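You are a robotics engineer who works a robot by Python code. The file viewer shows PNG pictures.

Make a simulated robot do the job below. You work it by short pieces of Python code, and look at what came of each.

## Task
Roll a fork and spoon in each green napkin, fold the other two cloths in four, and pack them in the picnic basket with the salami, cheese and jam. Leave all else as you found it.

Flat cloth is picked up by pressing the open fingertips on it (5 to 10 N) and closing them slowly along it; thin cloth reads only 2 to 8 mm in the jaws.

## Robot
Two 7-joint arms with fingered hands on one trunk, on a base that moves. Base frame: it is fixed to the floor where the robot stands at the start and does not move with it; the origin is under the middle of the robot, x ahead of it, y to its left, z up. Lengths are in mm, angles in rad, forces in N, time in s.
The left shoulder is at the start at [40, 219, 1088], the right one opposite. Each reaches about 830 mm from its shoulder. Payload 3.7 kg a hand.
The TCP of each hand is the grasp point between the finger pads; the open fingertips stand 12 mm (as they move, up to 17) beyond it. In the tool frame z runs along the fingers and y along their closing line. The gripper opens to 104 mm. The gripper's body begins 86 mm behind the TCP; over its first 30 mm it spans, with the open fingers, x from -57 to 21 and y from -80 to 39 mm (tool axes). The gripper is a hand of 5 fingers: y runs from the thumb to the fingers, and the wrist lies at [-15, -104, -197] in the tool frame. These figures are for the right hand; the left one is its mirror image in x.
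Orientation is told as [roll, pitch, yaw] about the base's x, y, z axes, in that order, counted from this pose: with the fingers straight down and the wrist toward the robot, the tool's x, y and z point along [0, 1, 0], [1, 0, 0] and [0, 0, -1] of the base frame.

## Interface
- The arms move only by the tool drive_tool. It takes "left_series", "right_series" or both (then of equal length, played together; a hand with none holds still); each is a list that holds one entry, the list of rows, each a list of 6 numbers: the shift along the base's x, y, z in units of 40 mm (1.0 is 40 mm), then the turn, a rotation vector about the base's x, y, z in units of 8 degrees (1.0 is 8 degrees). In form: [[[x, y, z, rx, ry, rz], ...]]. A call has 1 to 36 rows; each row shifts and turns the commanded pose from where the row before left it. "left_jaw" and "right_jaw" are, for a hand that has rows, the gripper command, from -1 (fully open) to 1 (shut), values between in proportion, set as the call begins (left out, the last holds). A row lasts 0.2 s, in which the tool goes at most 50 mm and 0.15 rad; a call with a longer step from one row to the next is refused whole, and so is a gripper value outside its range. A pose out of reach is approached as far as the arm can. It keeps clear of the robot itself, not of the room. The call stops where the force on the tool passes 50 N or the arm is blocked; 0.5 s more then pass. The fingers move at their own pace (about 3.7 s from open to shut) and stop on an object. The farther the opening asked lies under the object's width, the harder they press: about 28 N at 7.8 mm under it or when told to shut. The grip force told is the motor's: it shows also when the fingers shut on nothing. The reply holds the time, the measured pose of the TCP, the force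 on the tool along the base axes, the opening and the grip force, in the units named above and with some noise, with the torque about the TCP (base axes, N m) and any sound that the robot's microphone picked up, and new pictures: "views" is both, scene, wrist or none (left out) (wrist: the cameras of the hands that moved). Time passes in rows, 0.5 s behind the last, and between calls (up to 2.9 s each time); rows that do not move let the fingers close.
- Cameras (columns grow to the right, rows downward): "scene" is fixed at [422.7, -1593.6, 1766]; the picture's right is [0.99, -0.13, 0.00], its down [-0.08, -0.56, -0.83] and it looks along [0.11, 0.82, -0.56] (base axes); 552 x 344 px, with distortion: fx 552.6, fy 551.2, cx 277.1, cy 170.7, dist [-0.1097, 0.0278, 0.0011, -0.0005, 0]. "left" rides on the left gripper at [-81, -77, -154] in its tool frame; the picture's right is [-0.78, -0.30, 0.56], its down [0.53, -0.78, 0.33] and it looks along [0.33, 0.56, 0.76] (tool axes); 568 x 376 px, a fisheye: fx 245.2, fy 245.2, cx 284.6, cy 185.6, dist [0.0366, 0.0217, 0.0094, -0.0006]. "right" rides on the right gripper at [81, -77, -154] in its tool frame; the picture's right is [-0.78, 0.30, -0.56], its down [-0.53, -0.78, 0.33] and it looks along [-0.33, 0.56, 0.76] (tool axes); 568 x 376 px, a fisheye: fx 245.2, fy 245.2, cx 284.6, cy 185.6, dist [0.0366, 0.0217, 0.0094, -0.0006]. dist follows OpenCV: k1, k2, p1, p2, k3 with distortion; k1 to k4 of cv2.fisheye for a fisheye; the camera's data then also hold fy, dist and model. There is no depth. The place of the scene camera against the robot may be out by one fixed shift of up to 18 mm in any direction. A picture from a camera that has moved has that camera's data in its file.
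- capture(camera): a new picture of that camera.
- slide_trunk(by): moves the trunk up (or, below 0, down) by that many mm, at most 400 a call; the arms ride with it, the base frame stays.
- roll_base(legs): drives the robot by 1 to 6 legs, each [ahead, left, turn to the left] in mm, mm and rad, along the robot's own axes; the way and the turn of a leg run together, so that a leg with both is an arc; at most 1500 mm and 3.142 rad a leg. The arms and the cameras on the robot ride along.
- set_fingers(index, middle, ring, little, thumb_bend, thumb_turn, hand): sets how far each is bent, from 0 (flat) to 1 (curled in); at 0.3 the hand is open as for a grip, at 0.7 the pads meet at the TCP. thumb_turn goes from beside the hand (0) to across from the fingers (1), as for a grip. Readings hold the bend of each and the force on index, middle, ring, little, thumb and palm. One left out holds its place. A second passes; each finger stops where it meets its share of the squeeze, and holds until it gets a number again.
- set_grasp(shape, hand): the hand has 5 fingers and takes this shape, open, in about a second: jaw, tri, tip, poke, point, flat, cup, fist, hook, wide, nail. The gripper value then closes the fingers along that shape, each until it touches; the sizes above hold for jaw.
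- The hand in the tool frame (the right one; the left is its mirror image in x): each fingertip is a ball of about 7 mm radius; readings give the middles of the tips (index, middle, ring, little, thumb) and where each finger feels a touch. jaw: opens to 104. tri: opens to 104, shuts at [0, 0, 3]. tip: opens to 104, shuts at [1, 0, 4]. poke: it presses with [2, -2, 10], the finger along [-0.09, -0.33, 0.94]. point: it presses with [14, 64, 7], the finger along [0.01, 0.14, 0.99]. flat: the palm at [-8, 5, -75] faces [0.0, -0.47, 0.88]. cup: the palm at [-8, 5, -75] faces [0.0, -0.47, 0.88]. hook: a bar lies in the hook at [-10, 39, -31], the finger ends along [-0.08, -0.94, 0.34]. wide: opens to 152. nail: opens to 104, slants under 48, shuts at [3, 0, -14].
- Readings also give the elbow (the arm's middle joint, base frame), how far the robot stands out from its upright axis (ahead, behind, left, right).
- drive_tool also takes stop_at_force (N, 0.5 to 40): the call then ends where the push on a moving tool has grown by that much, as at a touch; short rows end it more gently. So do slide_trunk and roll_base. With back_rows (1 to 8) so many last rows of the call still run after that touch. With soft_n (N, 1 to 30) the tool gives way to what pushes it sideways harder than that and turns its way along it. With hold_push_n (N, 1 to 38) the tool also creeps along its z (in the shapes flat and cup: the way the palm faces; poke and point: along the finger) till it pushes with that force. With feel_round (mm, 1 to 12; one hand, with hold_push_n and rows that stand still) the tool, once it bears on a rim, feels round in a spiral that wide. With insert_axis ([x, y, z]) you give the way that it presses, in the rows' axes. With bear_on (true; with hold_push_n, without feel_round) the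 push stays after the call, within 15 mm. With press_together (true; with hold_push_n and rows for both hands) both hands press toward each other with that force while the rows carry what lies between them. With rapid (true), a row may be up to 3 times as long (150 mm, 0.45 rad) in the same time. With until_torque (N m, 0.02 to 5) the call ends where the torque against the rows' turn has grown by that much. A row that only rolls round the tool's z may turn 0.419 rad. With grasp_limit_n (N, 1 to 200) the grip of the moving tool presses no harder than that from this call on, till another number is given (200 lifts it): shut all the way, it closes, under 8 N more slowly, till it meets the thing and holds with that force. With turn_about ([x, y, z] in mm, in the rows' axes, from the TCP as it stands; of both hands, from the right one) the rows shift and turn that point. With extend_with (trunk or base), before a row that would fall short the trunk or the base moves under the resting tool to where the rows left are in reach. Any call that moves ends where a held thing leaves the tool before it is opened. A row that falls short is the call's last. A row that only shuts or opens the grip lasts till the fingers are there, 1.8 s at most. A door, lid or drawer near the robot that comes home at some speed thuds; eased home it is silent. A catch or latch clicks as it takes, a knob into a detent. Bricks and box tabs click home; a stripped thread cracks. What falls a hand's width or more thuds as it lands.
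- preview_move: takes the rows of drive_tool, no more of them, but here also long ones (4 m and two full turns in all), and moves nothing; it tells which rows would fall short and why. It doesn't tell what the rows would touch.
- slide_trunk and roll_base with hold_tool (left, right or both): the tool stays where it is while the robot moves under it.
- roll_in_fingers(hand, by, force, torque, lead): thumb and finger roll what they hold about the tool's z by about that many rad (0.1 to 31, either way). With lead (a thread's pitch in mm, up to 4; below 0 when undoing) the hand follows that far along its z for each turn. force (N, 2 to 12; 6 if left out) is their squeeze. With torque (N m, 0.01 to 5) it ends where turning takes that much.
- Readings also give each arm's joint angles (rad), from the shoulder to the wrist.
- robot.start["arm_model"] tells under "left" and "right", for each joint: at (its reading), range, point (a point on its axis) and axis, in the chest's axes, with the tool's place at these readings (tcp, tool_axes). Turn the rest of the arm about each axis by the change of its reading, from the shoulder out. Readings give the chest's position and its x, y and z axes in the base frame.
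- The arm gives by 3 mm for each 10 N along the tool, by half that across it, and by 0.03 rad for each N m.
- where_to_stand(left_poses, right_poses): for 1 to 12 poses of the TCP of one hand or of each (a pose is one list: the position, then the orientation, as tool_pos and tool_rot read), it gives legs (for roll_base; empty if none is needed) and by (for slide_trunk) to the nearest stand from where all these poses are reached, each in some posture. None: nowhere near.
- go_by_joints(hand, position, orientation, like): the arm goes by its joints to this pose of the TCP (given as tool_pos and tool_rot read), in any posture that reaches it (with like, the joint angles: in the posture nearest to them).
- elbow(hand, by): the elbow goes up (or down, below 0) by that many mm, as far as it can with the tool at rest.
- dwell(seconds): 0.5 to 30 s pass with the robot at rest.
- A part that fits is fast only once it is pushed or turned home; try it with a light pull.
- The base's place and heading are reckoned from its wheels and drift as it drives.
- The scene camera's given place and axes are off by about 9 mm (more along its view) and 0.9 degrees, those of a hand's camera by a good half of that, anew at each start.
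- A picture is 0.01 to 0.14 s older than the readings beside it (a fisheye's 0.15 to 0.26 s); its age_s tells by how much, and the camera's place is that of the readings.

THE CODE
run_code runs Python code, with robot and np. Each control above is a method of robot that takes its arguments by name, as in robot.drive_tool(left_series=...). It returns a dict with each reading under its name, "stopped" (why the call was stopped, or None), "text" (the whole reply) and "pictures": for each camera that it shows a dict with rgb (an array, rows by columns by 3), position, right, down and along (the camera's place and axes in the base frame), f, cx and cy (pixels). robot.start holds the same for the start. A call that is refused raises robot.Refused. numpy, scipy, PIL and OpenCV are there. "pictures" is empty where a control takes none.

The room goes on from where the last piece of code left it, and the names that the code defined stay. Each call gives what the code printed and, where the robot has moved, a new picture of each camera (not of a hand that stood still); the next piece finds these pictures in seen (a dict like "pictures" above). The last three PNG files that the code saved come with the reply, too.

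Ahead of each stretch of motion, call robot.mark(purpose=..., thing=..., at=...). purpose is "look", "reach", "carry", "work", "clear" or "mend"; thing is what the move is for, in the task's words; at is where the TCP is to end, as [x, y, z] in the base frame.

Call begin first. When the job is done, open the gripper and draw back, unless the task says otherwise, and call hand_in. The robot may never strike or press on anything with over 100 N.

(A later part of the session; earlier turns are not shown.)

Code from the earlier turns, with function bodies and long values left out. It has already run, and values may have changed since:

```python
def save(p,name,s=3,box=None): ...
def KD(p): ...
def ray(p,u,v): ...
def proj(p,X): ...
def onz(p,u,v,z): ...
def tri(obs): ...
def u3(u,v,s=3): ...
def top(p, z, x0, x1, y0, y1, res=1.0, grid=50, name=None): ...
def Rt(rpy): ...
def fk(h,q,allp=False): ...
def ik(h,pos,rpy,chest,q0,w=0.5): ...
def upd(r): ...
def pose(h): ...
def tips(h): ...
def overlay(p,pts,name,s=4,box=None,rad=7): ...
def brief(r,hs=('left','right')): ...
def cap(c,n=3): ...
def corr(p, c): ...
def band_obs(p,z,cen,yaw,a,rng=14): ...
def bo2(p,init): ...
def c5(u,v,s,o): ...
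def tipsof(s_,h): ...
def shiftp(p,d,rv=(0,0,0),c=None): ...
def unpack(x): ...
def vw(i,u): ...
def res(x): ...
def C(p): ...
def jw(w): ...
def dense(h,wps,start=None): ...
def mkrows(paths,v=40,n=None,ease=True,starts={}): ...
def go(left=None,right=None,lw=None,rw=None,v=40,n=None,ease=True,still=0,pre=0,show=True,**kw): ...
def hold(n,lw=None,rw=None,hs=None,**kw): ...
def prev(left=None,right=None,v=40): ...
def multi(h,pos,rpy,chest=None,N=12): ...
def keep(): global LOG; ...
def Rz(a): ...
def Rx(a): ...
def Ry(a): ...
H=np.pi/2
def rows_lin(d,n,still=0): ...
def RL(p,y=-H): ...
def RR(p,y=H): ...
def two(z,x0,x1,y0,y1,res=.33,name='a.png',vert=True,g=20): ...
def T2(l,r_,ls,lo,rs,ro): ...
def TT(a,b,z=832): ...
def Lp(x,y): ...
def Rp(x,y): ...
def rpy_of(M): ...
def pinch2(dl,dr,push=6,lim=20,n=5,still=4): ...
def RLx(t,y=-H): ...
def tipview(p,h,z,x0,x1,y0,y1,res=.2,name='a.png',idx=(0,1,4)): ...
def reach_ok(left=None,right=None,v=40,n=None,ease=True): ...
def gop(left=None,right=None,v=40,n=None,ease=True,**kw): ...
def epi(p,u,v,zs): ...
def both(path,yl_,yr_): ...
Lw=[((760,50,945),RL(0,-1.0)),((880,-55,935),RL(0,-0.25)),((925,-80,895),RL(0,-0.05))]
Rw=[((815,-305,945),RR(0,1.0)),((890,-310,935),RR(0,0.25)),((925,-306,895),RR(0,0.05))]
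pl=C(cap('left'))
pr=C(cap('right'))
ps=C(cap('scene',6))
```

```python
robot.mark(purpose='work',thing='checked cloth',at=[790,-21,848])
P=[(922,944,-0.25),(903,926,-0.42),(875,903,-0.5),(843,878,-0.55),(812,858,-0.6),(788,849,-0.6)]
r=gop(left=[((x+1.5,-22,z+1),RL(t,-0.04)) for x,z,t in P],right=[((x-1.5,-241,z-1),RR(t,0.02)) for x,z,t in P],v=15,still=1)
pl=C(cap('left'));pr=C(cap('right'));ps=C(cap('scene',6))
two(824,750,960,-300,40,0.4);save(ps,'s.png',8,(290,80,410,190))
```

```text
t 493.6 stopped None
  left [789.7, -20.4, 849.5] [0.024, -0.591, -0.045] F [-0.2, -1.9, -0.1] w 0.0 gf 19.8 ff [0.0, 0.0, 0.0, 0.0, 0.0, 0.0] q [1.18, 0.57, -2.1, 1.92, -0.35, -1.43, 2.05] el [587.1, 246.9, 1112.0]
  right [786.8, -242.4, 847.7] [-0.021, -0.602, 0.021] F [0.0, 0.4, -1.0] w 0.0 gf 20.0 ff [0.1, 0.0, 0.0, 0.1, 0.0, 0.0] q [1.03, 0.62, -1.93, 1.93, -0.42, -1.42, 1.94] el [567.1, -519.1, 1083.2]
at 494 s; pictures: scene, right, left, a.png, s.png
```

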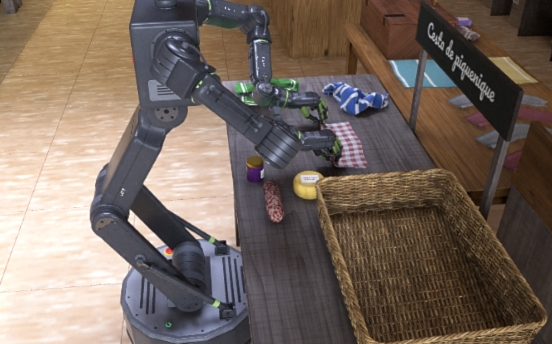

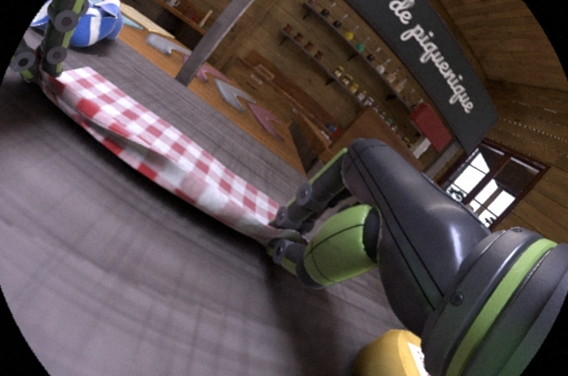

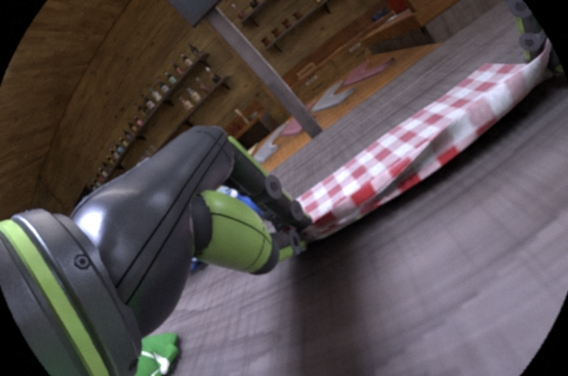

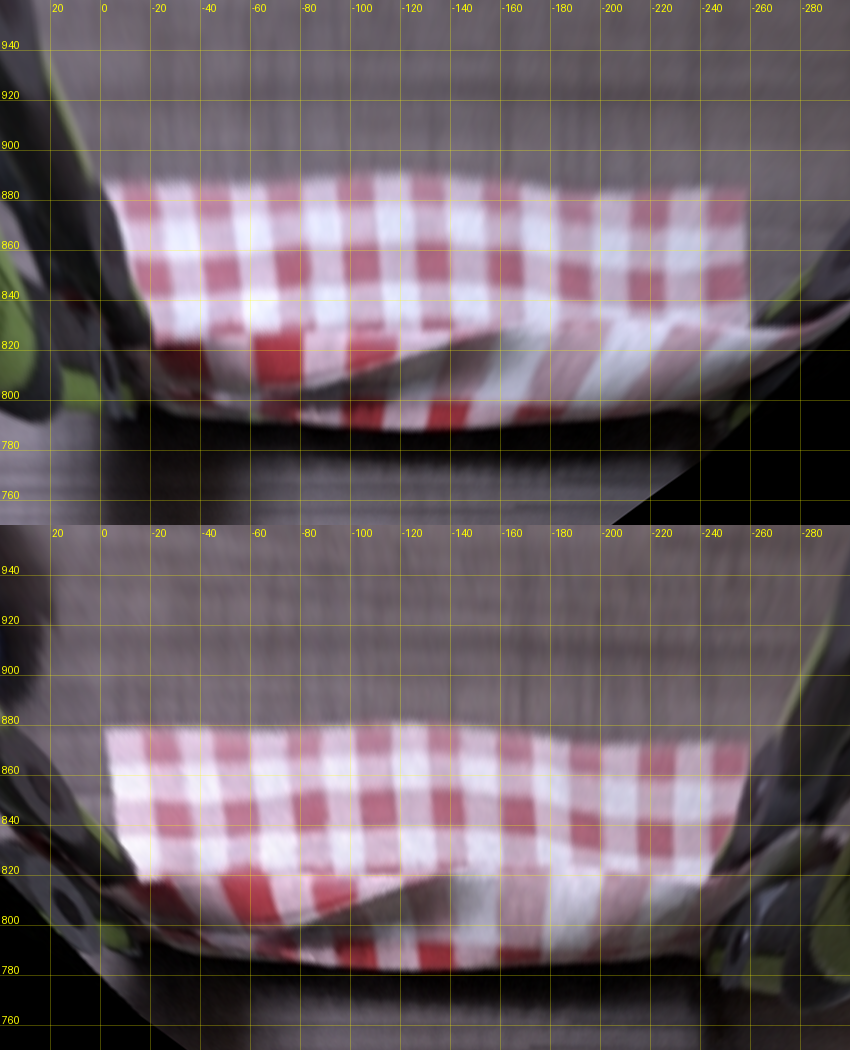

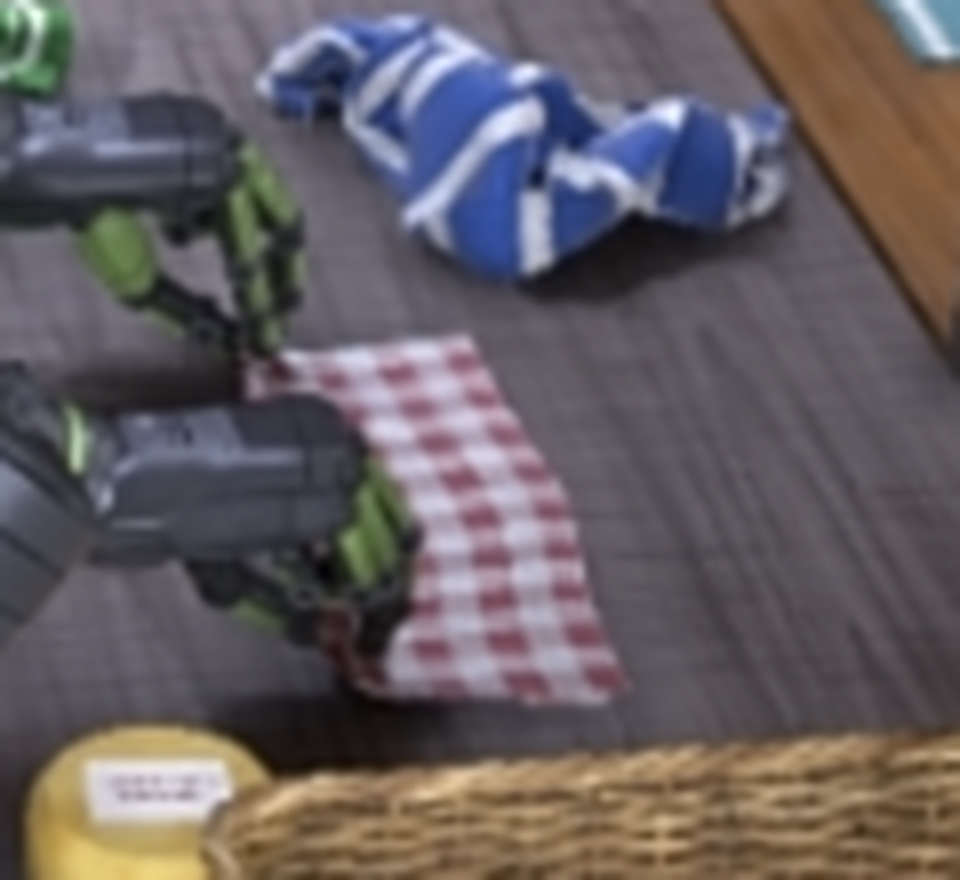

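```python
robot.mark(purpose='clear',thing='checked cloth',at=[760,-22,920])
r=hold(4,lw=24,rw=24)
r=gop(left=[((772,-20,858),RL(-0.58,-0.04)),((770,-5,915),RL(-0.25,-0.45))],right=[((769,-243,856),RR(-0.58,0.02)),((770,-250,915),RR(-0.25,0.45))],v=22)
pl=C(cap('left'));pr=C(cap('right'));ps=C(cap('scene',6))
two(825,740,920,-290,30,0.33);save(ps,'s.png',8,(290,80,410,190))
```

```text
t 495.1 stopped None
  left [789.7, -20.4, 849.6] [0.024, -0.591, -0.045] F [-0.2, -1.1, -0.2] w 25.8 gf 0.0 ff [0.1, 0.0, 0.1, 0.0, 0.1, 0.0] q [1.18, 0.57, -2.1, 1.92, -0.35, -1.43, 2.05] el [587.1, 246.9, 1112.0]
  right [786.7, -242.3, 847.5] [-0.023, -0.602, 0.021] F [0.1, -0.2, -0.9] w 23.4 gf 0.1 ff [0.0, 0.0, 0.0, 0.0, 0.0, 0.0] q [1.03, 0.62, -1.93, 1.93, -0.42, -1.42, 1.94] el [567.0, -518.9, 1082.0]
t 498.1 stopped None
  left [770.1, -5.3, 915.1] [0.115, -0.23, -0.464] F [0.1, -0.9, -0.2] w 25.8 gf 0.0 ff [0.0, 0.0, 0.0, 0.0, 0.1, 0.0] q [1.62, 0.79, -2.16, 2.14, 0.22, -0.89, 1.53] el [570.9, 303.1, 1227.0]
  right [770.0, -249.8, 915.6] [-0.106, -0.227, 0.468] F [-0.1, -0.2, -0.5] w 23.4 gf 0.1 ff [0.0, 0.1, 0.0, 0.0, 0.0, 0.0] q [1.48, 0.84, -1.99, 2.14, 0.27, -0.92, 1.4] el [564.9, -571.8, 1198.0]
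at 498 s; pictures: scene, right, left, a.png, s.png
```

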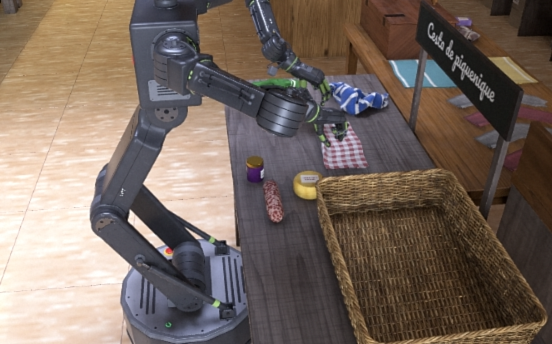

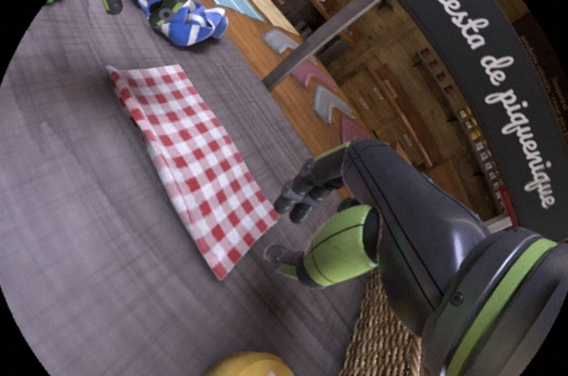

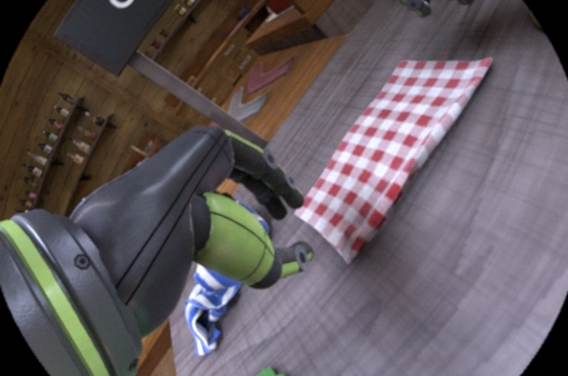

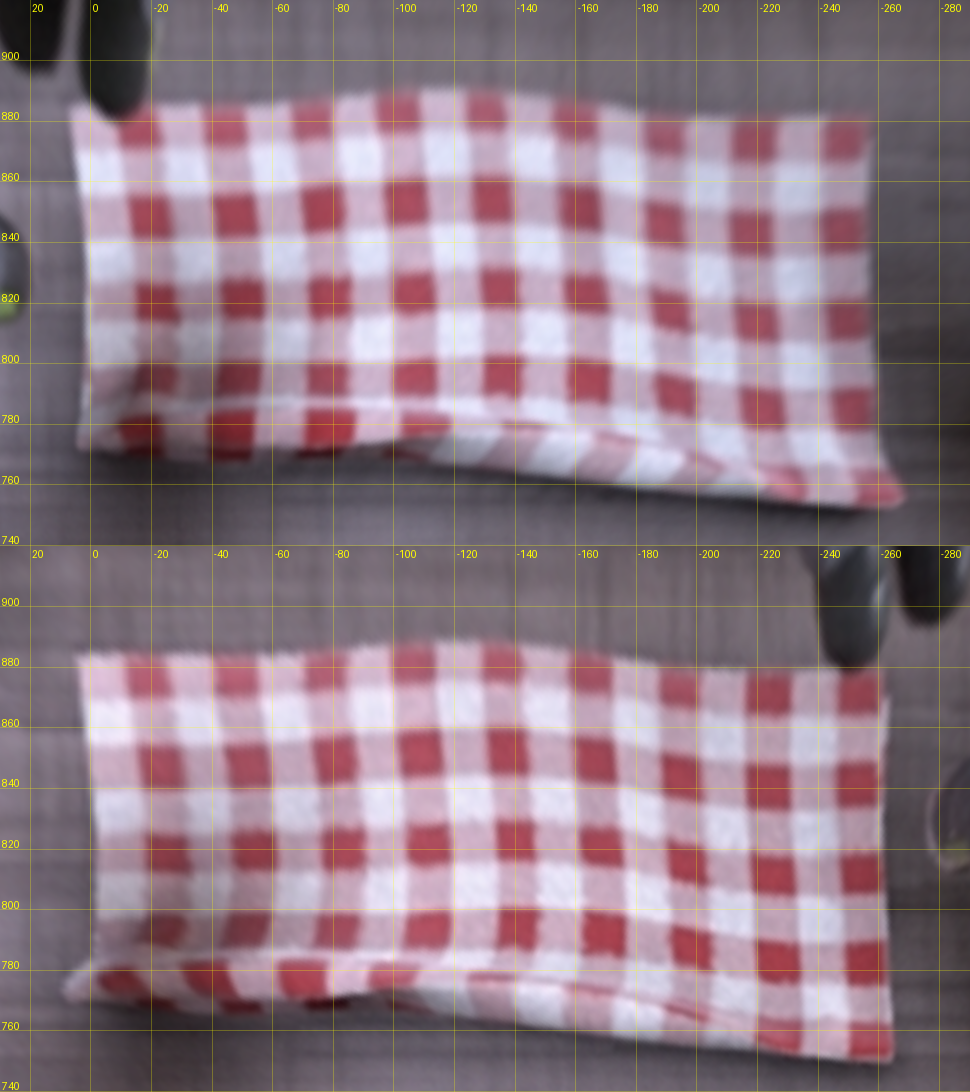

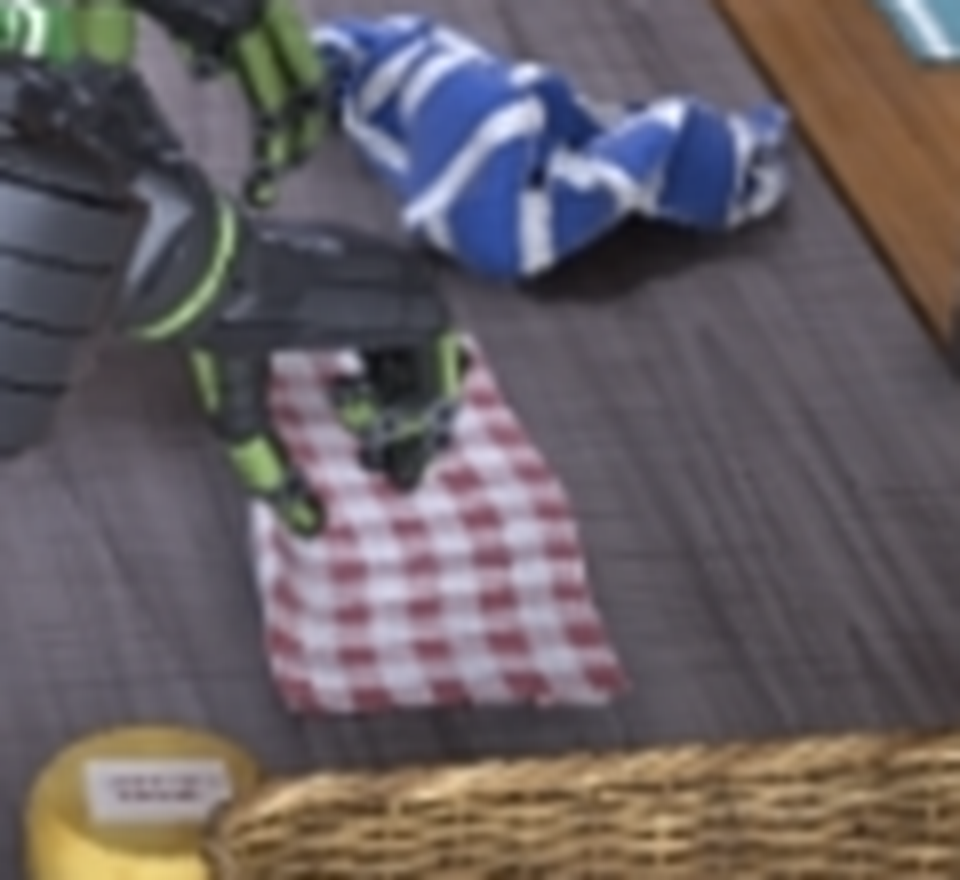

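```python
keep()
robot.mark(purpose='reach',thing='checked cloth',at=[822,-129,840])
Rw=[((800,-190,905),RR(-0.08,1.1)),((822,-131,875),RR(0,H-0.04)),((822,-130,850),RR(0,H-0.04))]
Lw=[((785,70,950),RL(-0.1,-0.4)),((810,150,975),RL(0,-0.3)),((830,190,980),RL(0,-0.25))]
r=gop(left=Lw,right=Rw,lw=40,rw=46,v=35)
pl=C(cap('left'));pr=C(cap('right'))
tipview(pr,'right',825,740,910,-290,30,0.33);save(pl,'l.png',2)
```

```text
t 502.4 stopped None
  left [831.0, 190.7, 979.5] [-0.003, -0.002, -0.251] F [0.0, -0.4, 0.0] w 40.2 gf 0.0 ff [0.1, 0.0, 0.0, 0.0, 0.1, 0.1] q [1.86, 1.13, -2.09, 1.76, 1.33, -0.69, 0.51] el [482.9, 368.1, 1258.9]
  right [822.0, -129.9, 849.1] [-0.002, 0.0, 1.525] F [-0.1, 0.5, -0.1] w 44.4 gf 0.1 ff [0.0, 0.0, 0.1, 0.1, 0.0, 0.1] q [1.37, 0.32, -1.85, 1.16, 2.11, -0.73, -1.0] el [639.1, -431.1, 1160.0]
at 502 s; pictures: scene, right, left, a.png, l.png
```

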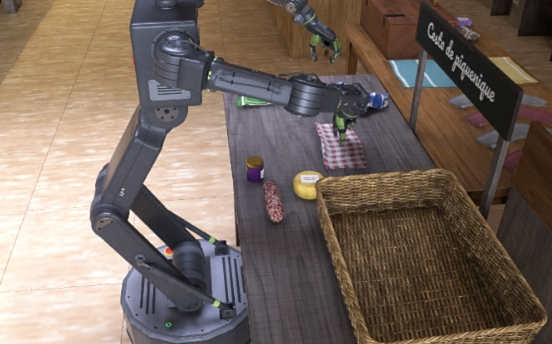

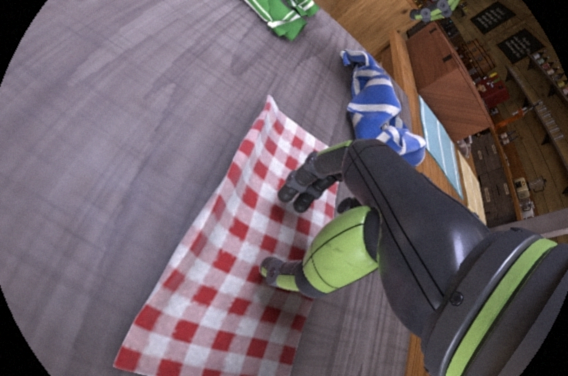

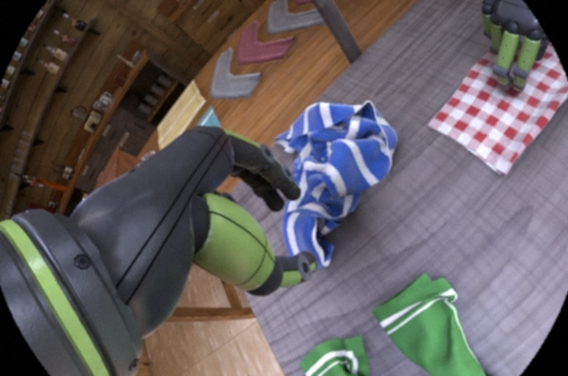

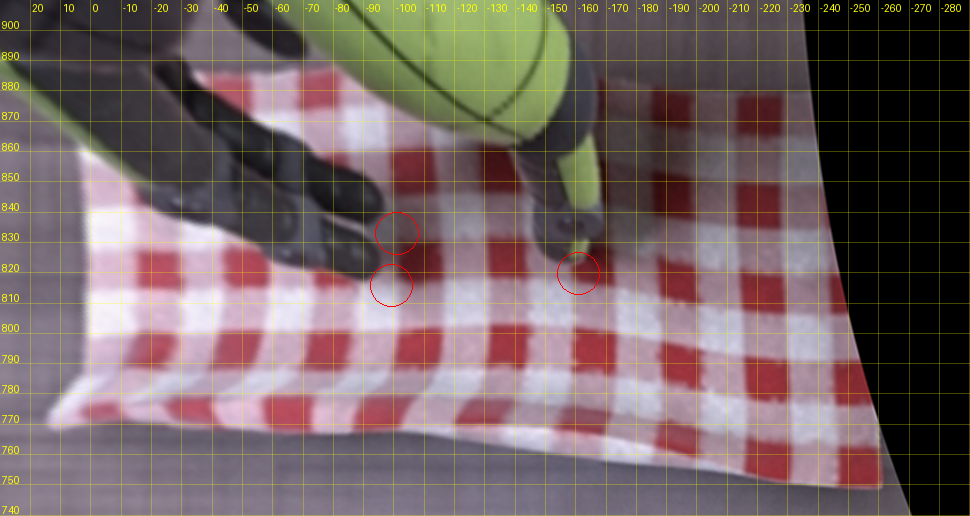

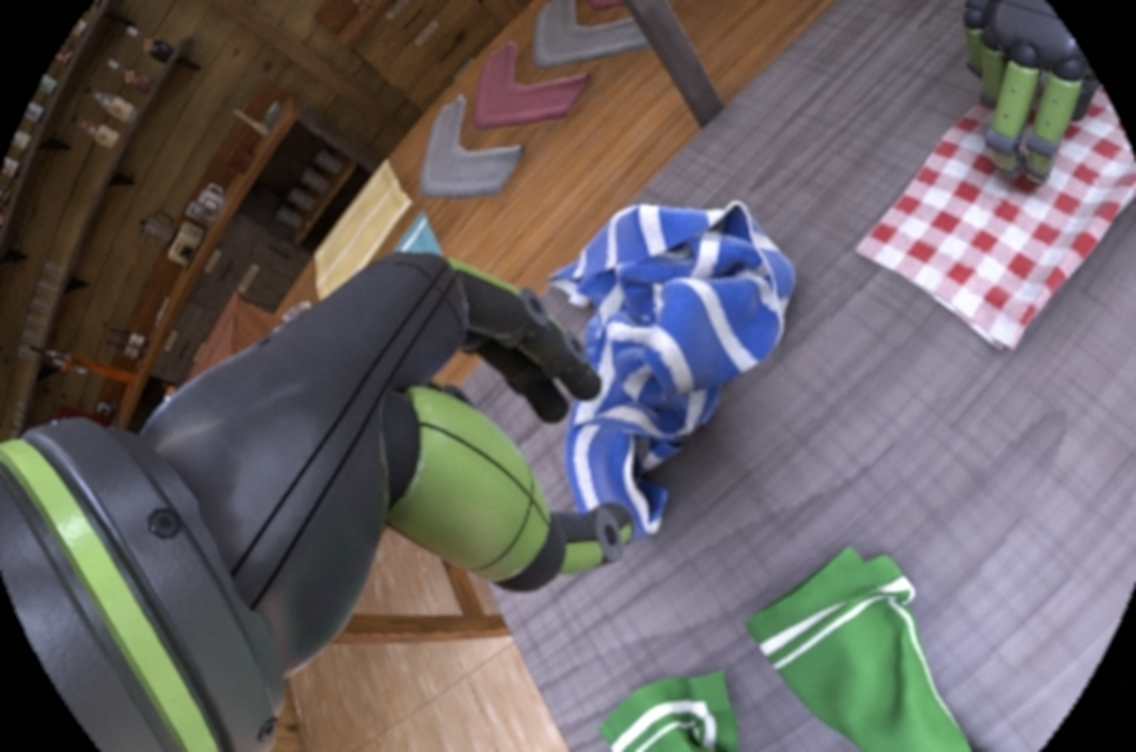

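```python
plb1=pl
r=gop(right=[((822,-132,836),RR(0,H-0.02))],v=8)
robot.mark(purpose='work',thing='checked cloth',at=[822,-132,950])
r=pinch2(None,[0,0,0],push=8,n=8,still=4)
pl=C(cap('left'));pr=C(cap('right'))
two(825,740,920,-290,30,0.33)
```

```text
t 503.4 stopped None
  right [822.0, -132.7, 836.2] [0.002, 0.002, 1.55] F [-0.4, 0.6, -0.2] w 44.4 gf 0.2 ff [0.1, 0.1, 0.1, 0.1, 0.0, 0.0] q [1.34, 0.31, -1.83, 1.11, 2.11, -0.75, -1.06] el [638.0, -426.9, 1149.0]
t 504.5 stopped None
  right [823.1, -130.8, 832.2] [0.0, -0.005, 1.55] F [-1.4, -1.2, 8.0] w 45.6 gf 0.1 ff [0.0, 0.1, 0.0, 0.0, 0.1, 0.1] q [1.32, 0.3, -1.82, 1.09, 2.12, -0.76, -1.09] el [636.8, -424.0, 1144.0]
t 509.0 stopped None
  right [822.9, -131.2, 832.9] [-0.004, 0.0, 1.55] F [0.0, 0.1, 8.4] w 0.0 gf 20.0 ff [0.1, 0.1, 0.1, 0.0, 0.0, 0.0] q [1.32, 0.3, -1.82, 1.09, 2.11, -0.75, -1.07] el [638.1, -424.9, 1146.0]
at 509 s; pictures: scene, right, a.png
```

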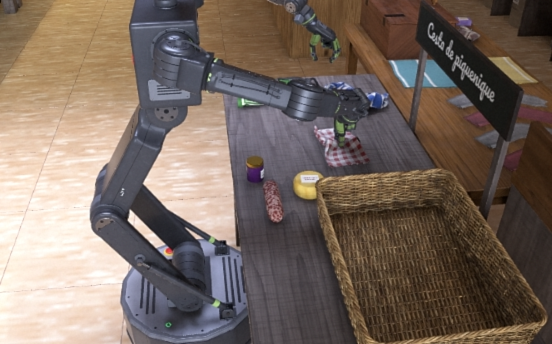

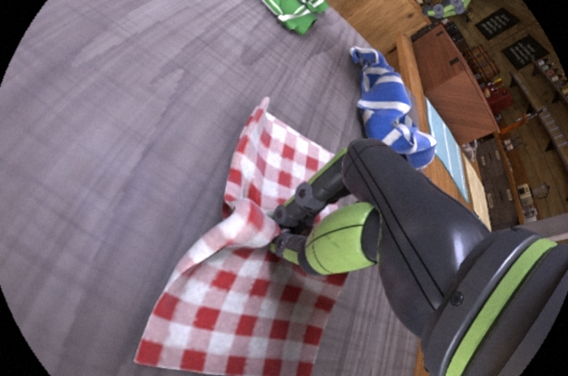

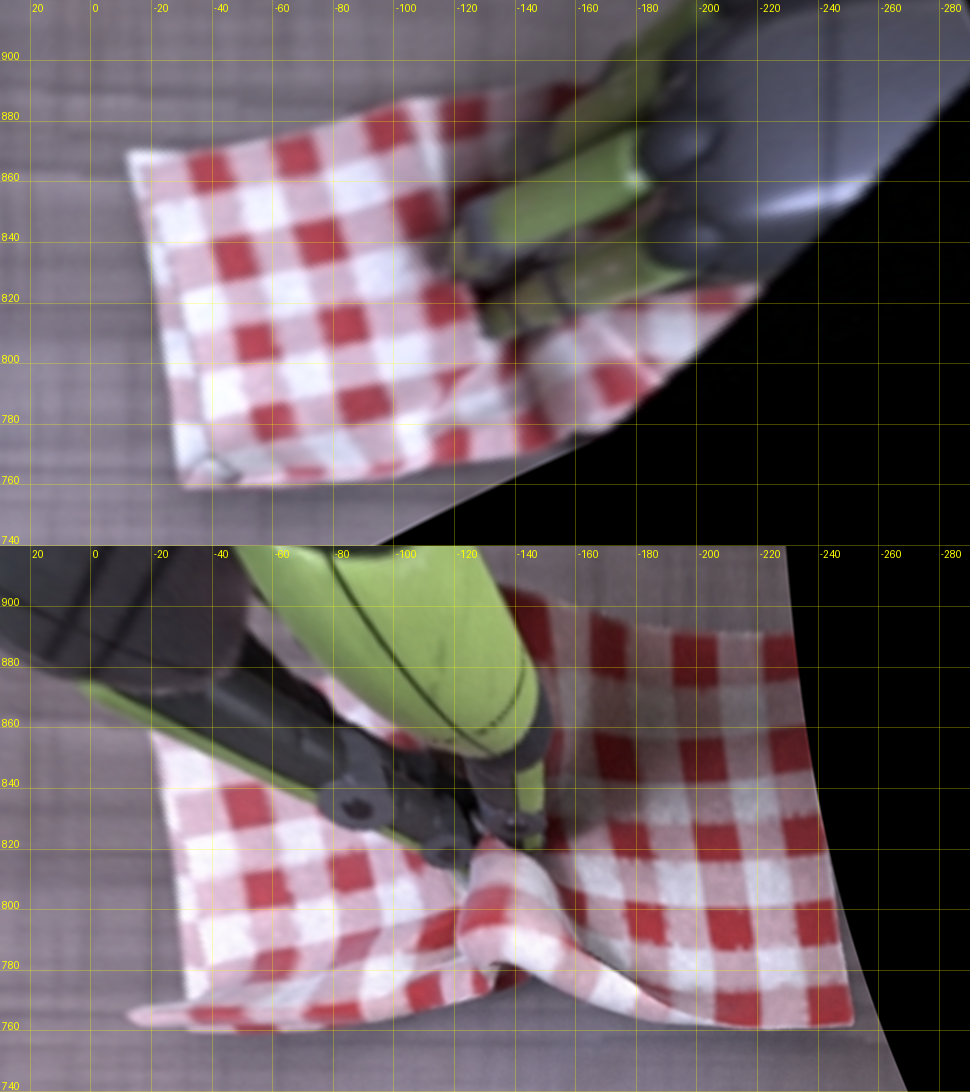

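```python
r=gop(right=[((823,-131,890),RR(0,H-0.02)),((828,-135,958),RR(0,H-0.1))],v=16,still=2)
pl=C(cap('left'));pr=C(cap('right'));ps=C(cap('scene',6))
save(pl,'l.png',5,(400,0,568,160));save(pr,'r.png',4,(170,130,400,370));save(ps,'s.png',8,(290,70,410,190))
```

```text
t 511.5 stopped None
  right [827.3, -136.2, 953.2] [0.009, 0.005, 1.475] F [-0.2, 0.3, -0.3] w 0.0 gf 20.6 ff [0.1, 0.0, 0.1, 0.0, 0.1, 0.0] q [1.57, 0.4, -1.82, 1.31, 2.09, -0.82, -0.79] el [640.1, -453.9, 1222.1]
at 513 s; pictures: scene, right, l.png, r.png, s.png
```

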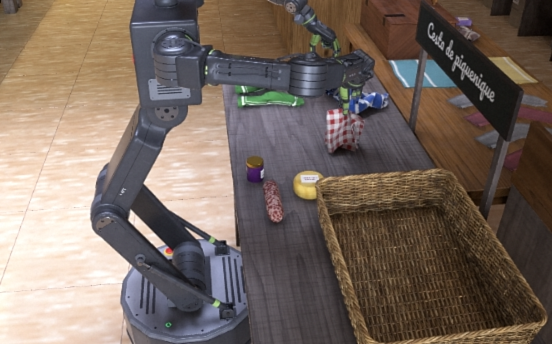

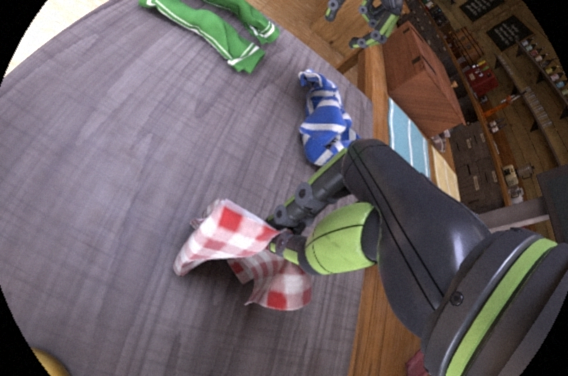

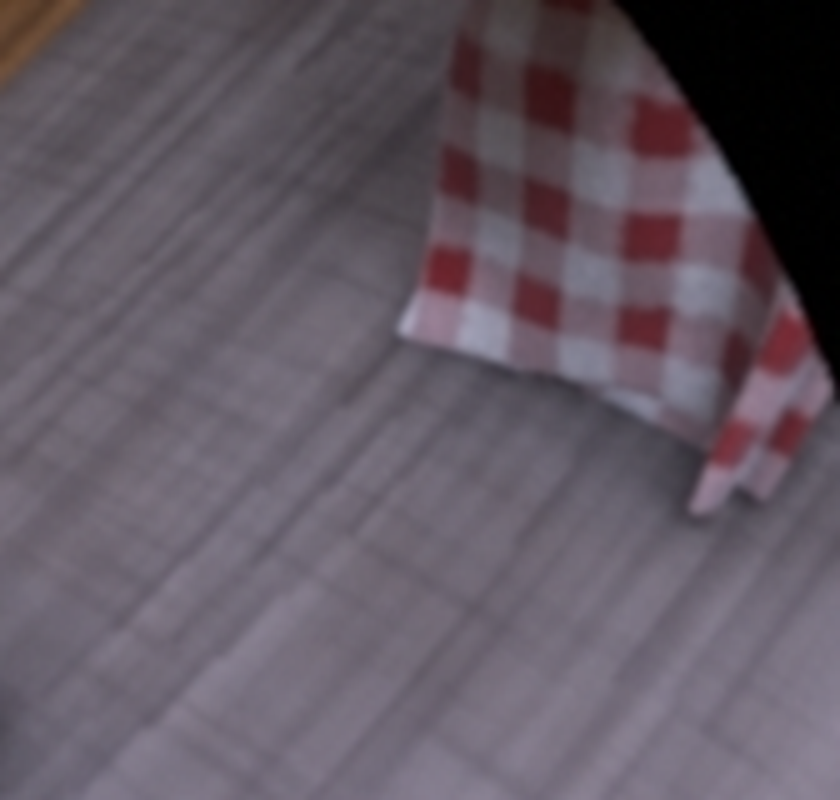

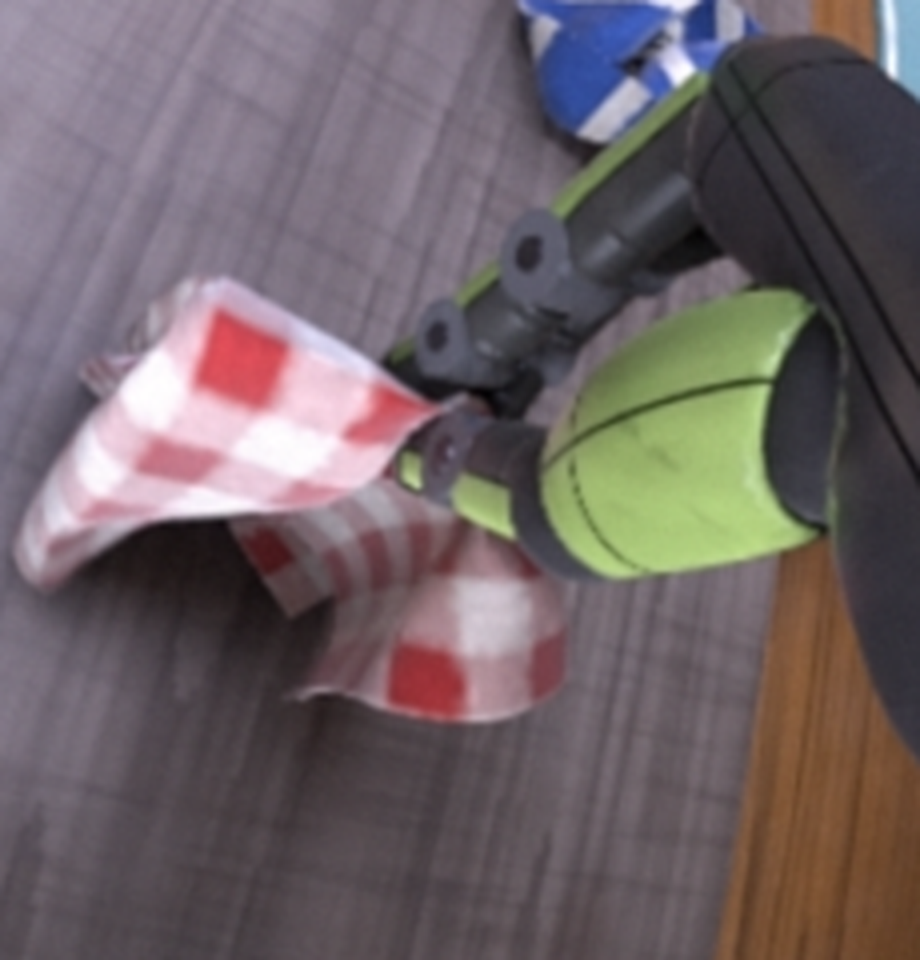

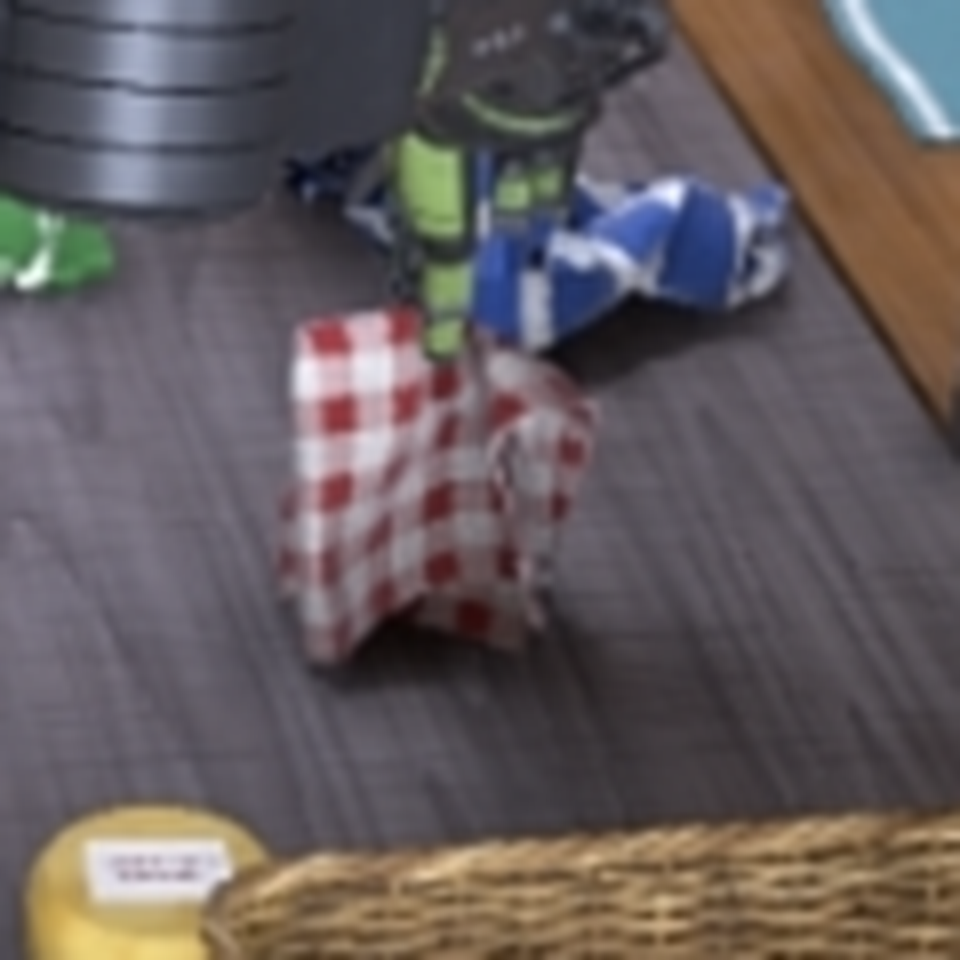

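```python
robot.mark(purpose='work',thing='checked cloth',at=[850,-285,848])
Rw=[((890,-210,968),RR(0,0.9)),((965,-272,970),RR(-0.08,0.25)),((990,-285,966),RR(-0.25,0))]
r=gop(right=Rw,v=32,still=2)
pr=C(cap('right'));ps=C(cap('scene',6))
save(pr,'r.png',4,(150,120,400,370));save(ps,'s.png',8,(330,80,450,200))
```

```text
t 516.9 stopped None
  right [990.0, -284.9, 966.7] [-0.007, -0.255, -0.002] F [-0.2, 0.3, -0.6] w 0.0 gf 19.8 ff [0.0, 0.0, 0.0, 0.0, 0.1, 0.1] q [1.67, 0.47, -2.07, 1.31, 0.78, -0.72, 1.43] el [630.0, -475.9, 1245.9]
at 517 s; pictures: scene, right, r.png, s.png
```

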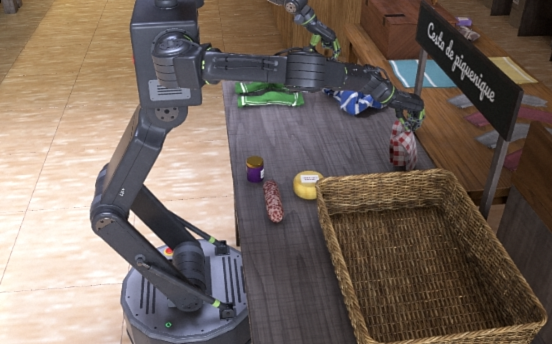

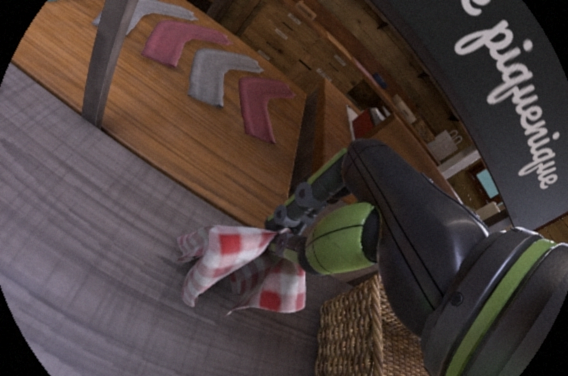

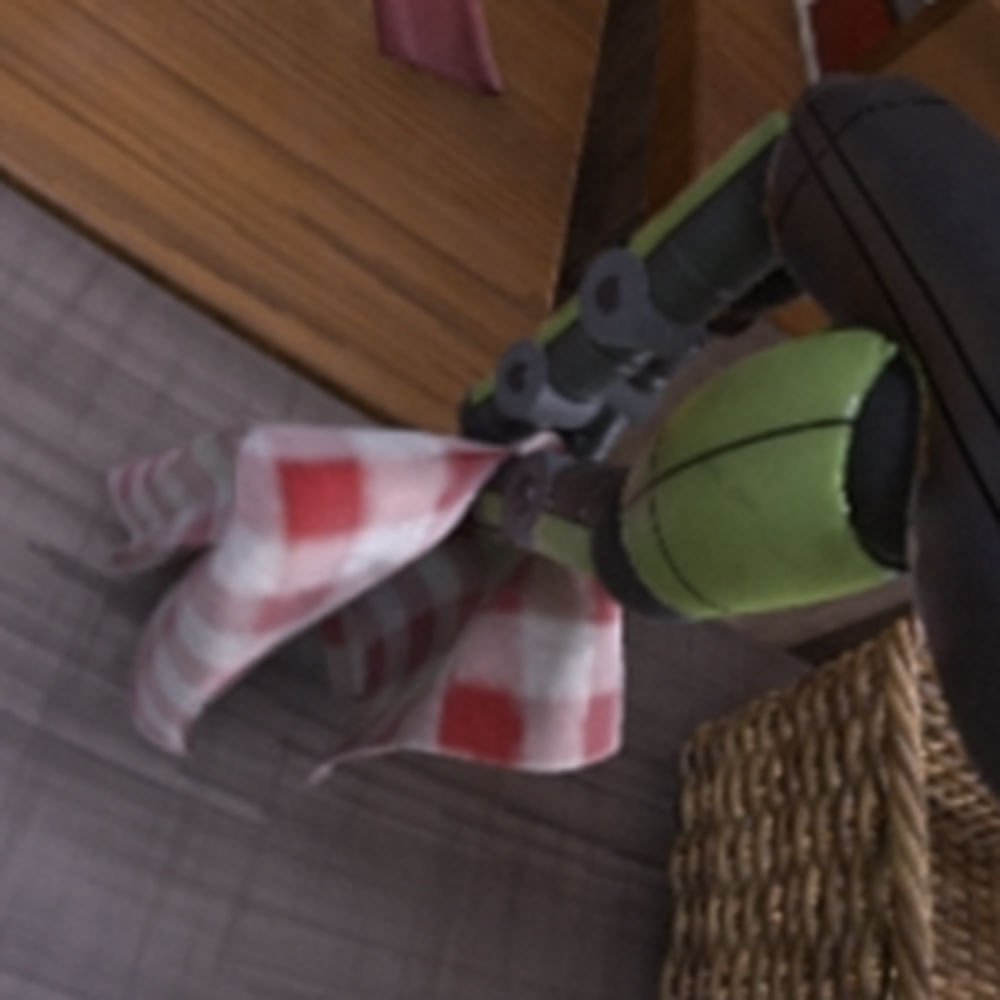

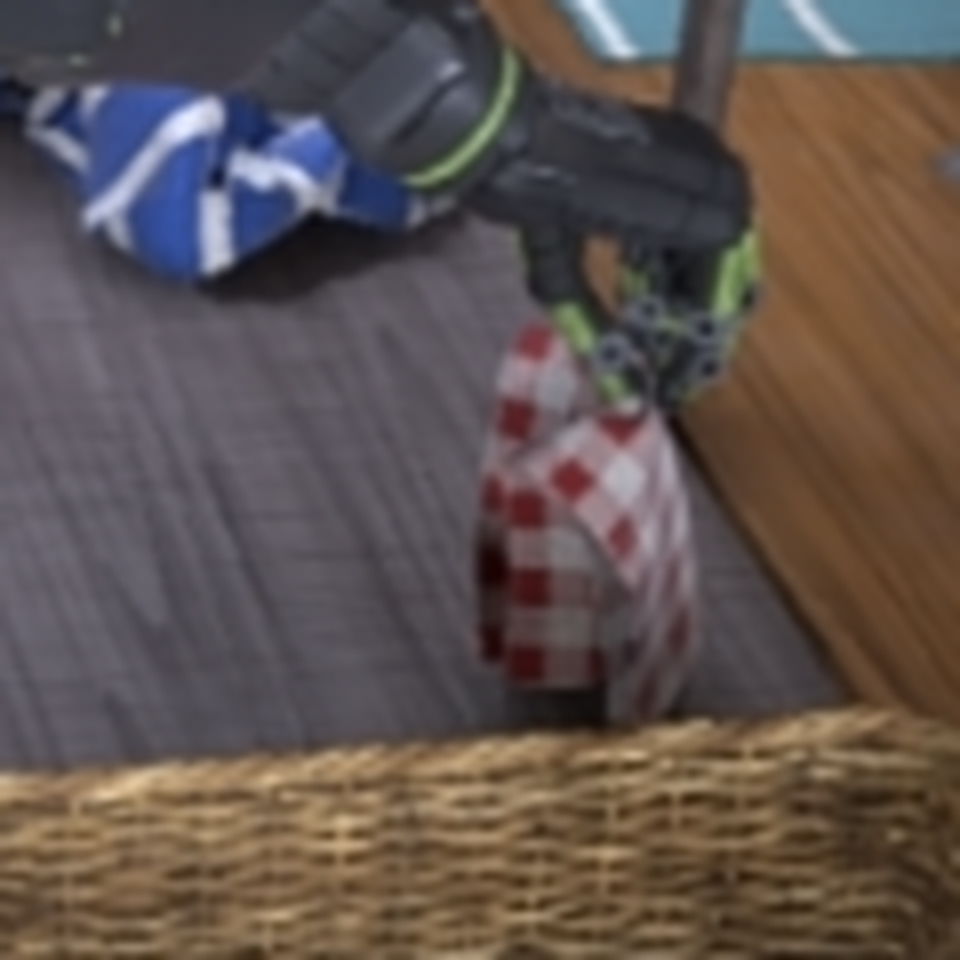

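```python
pl=C(cap('left')); pr=C(cap('right')); ps=C(cap('scene',6))
save(pr,'r.png',2); save(pl,'l.png',2); save(ps,'s.png',2)
print(pose('right'),pose('left'))
import inspect
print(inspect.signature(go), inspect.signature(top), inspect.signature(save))
```

```text
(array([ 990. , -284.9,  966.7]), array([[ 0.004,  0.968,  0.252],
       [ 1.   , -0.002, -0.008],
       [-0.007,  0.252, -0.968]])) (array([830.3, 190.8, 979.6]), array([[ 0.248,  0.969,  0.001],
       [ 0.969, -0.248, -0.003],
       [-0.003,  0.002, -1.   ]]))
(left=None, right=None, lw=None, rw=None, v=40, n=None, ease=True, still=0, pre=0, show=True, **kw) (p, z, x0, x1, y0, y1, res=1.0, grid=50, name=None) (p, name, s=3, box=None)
at 517 s; pictures: r.png, l.png, s.png
```

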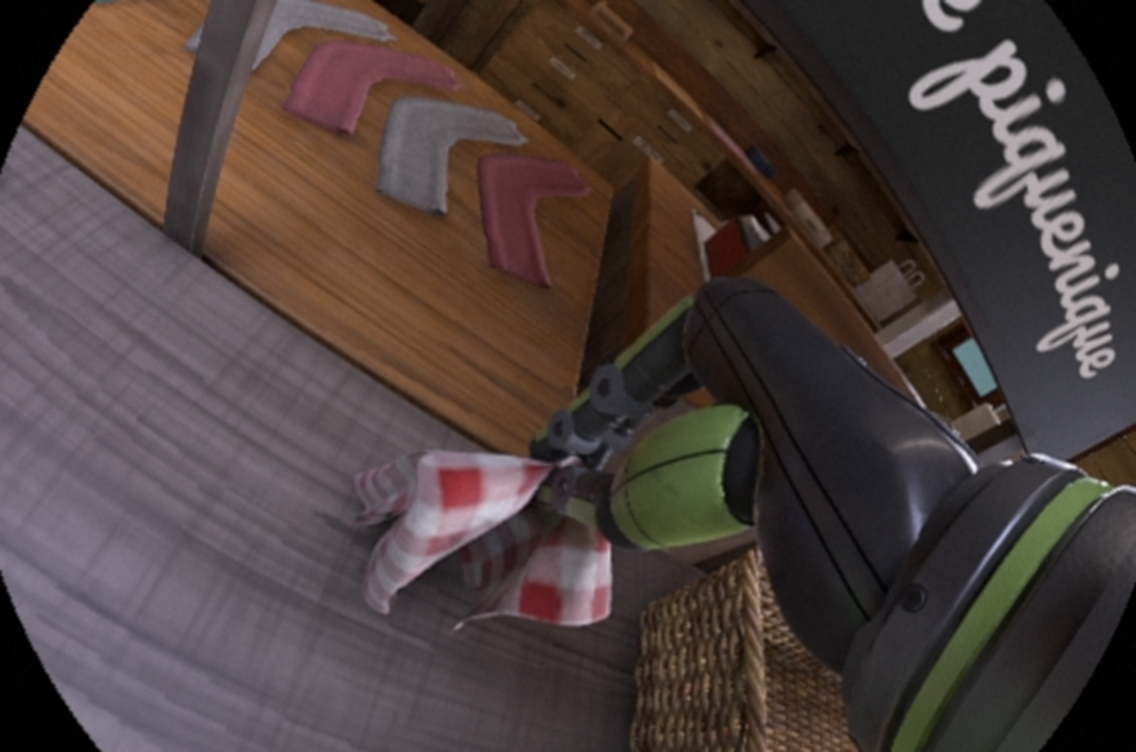

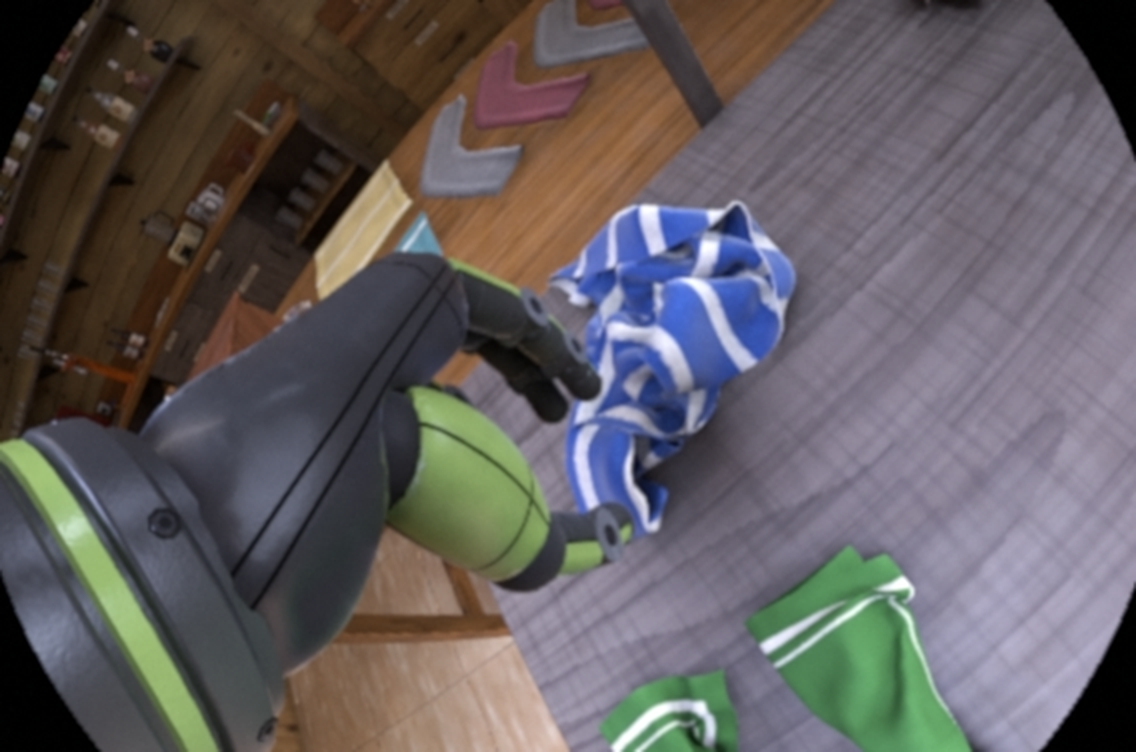

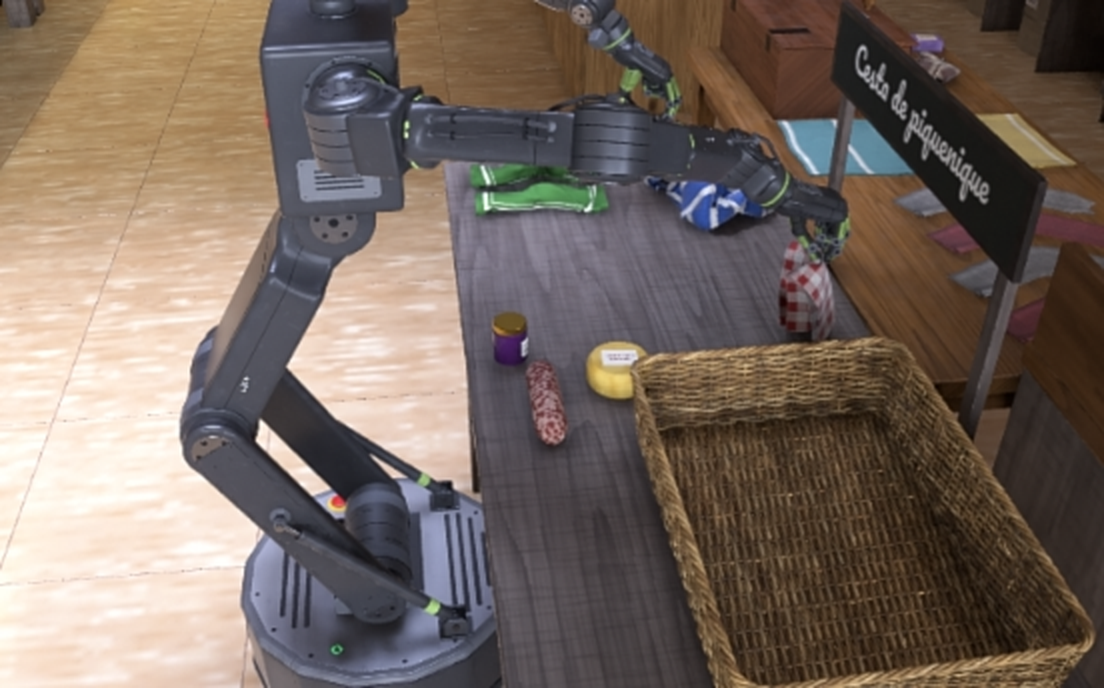

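```python
save(pr,'r.png',6,(160,205,330,330)); save(ps,'s.png',10,(370,95,440,185))
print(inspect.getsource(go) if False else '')
```

```text
at 517 s; pictures: r.png, s.png
```

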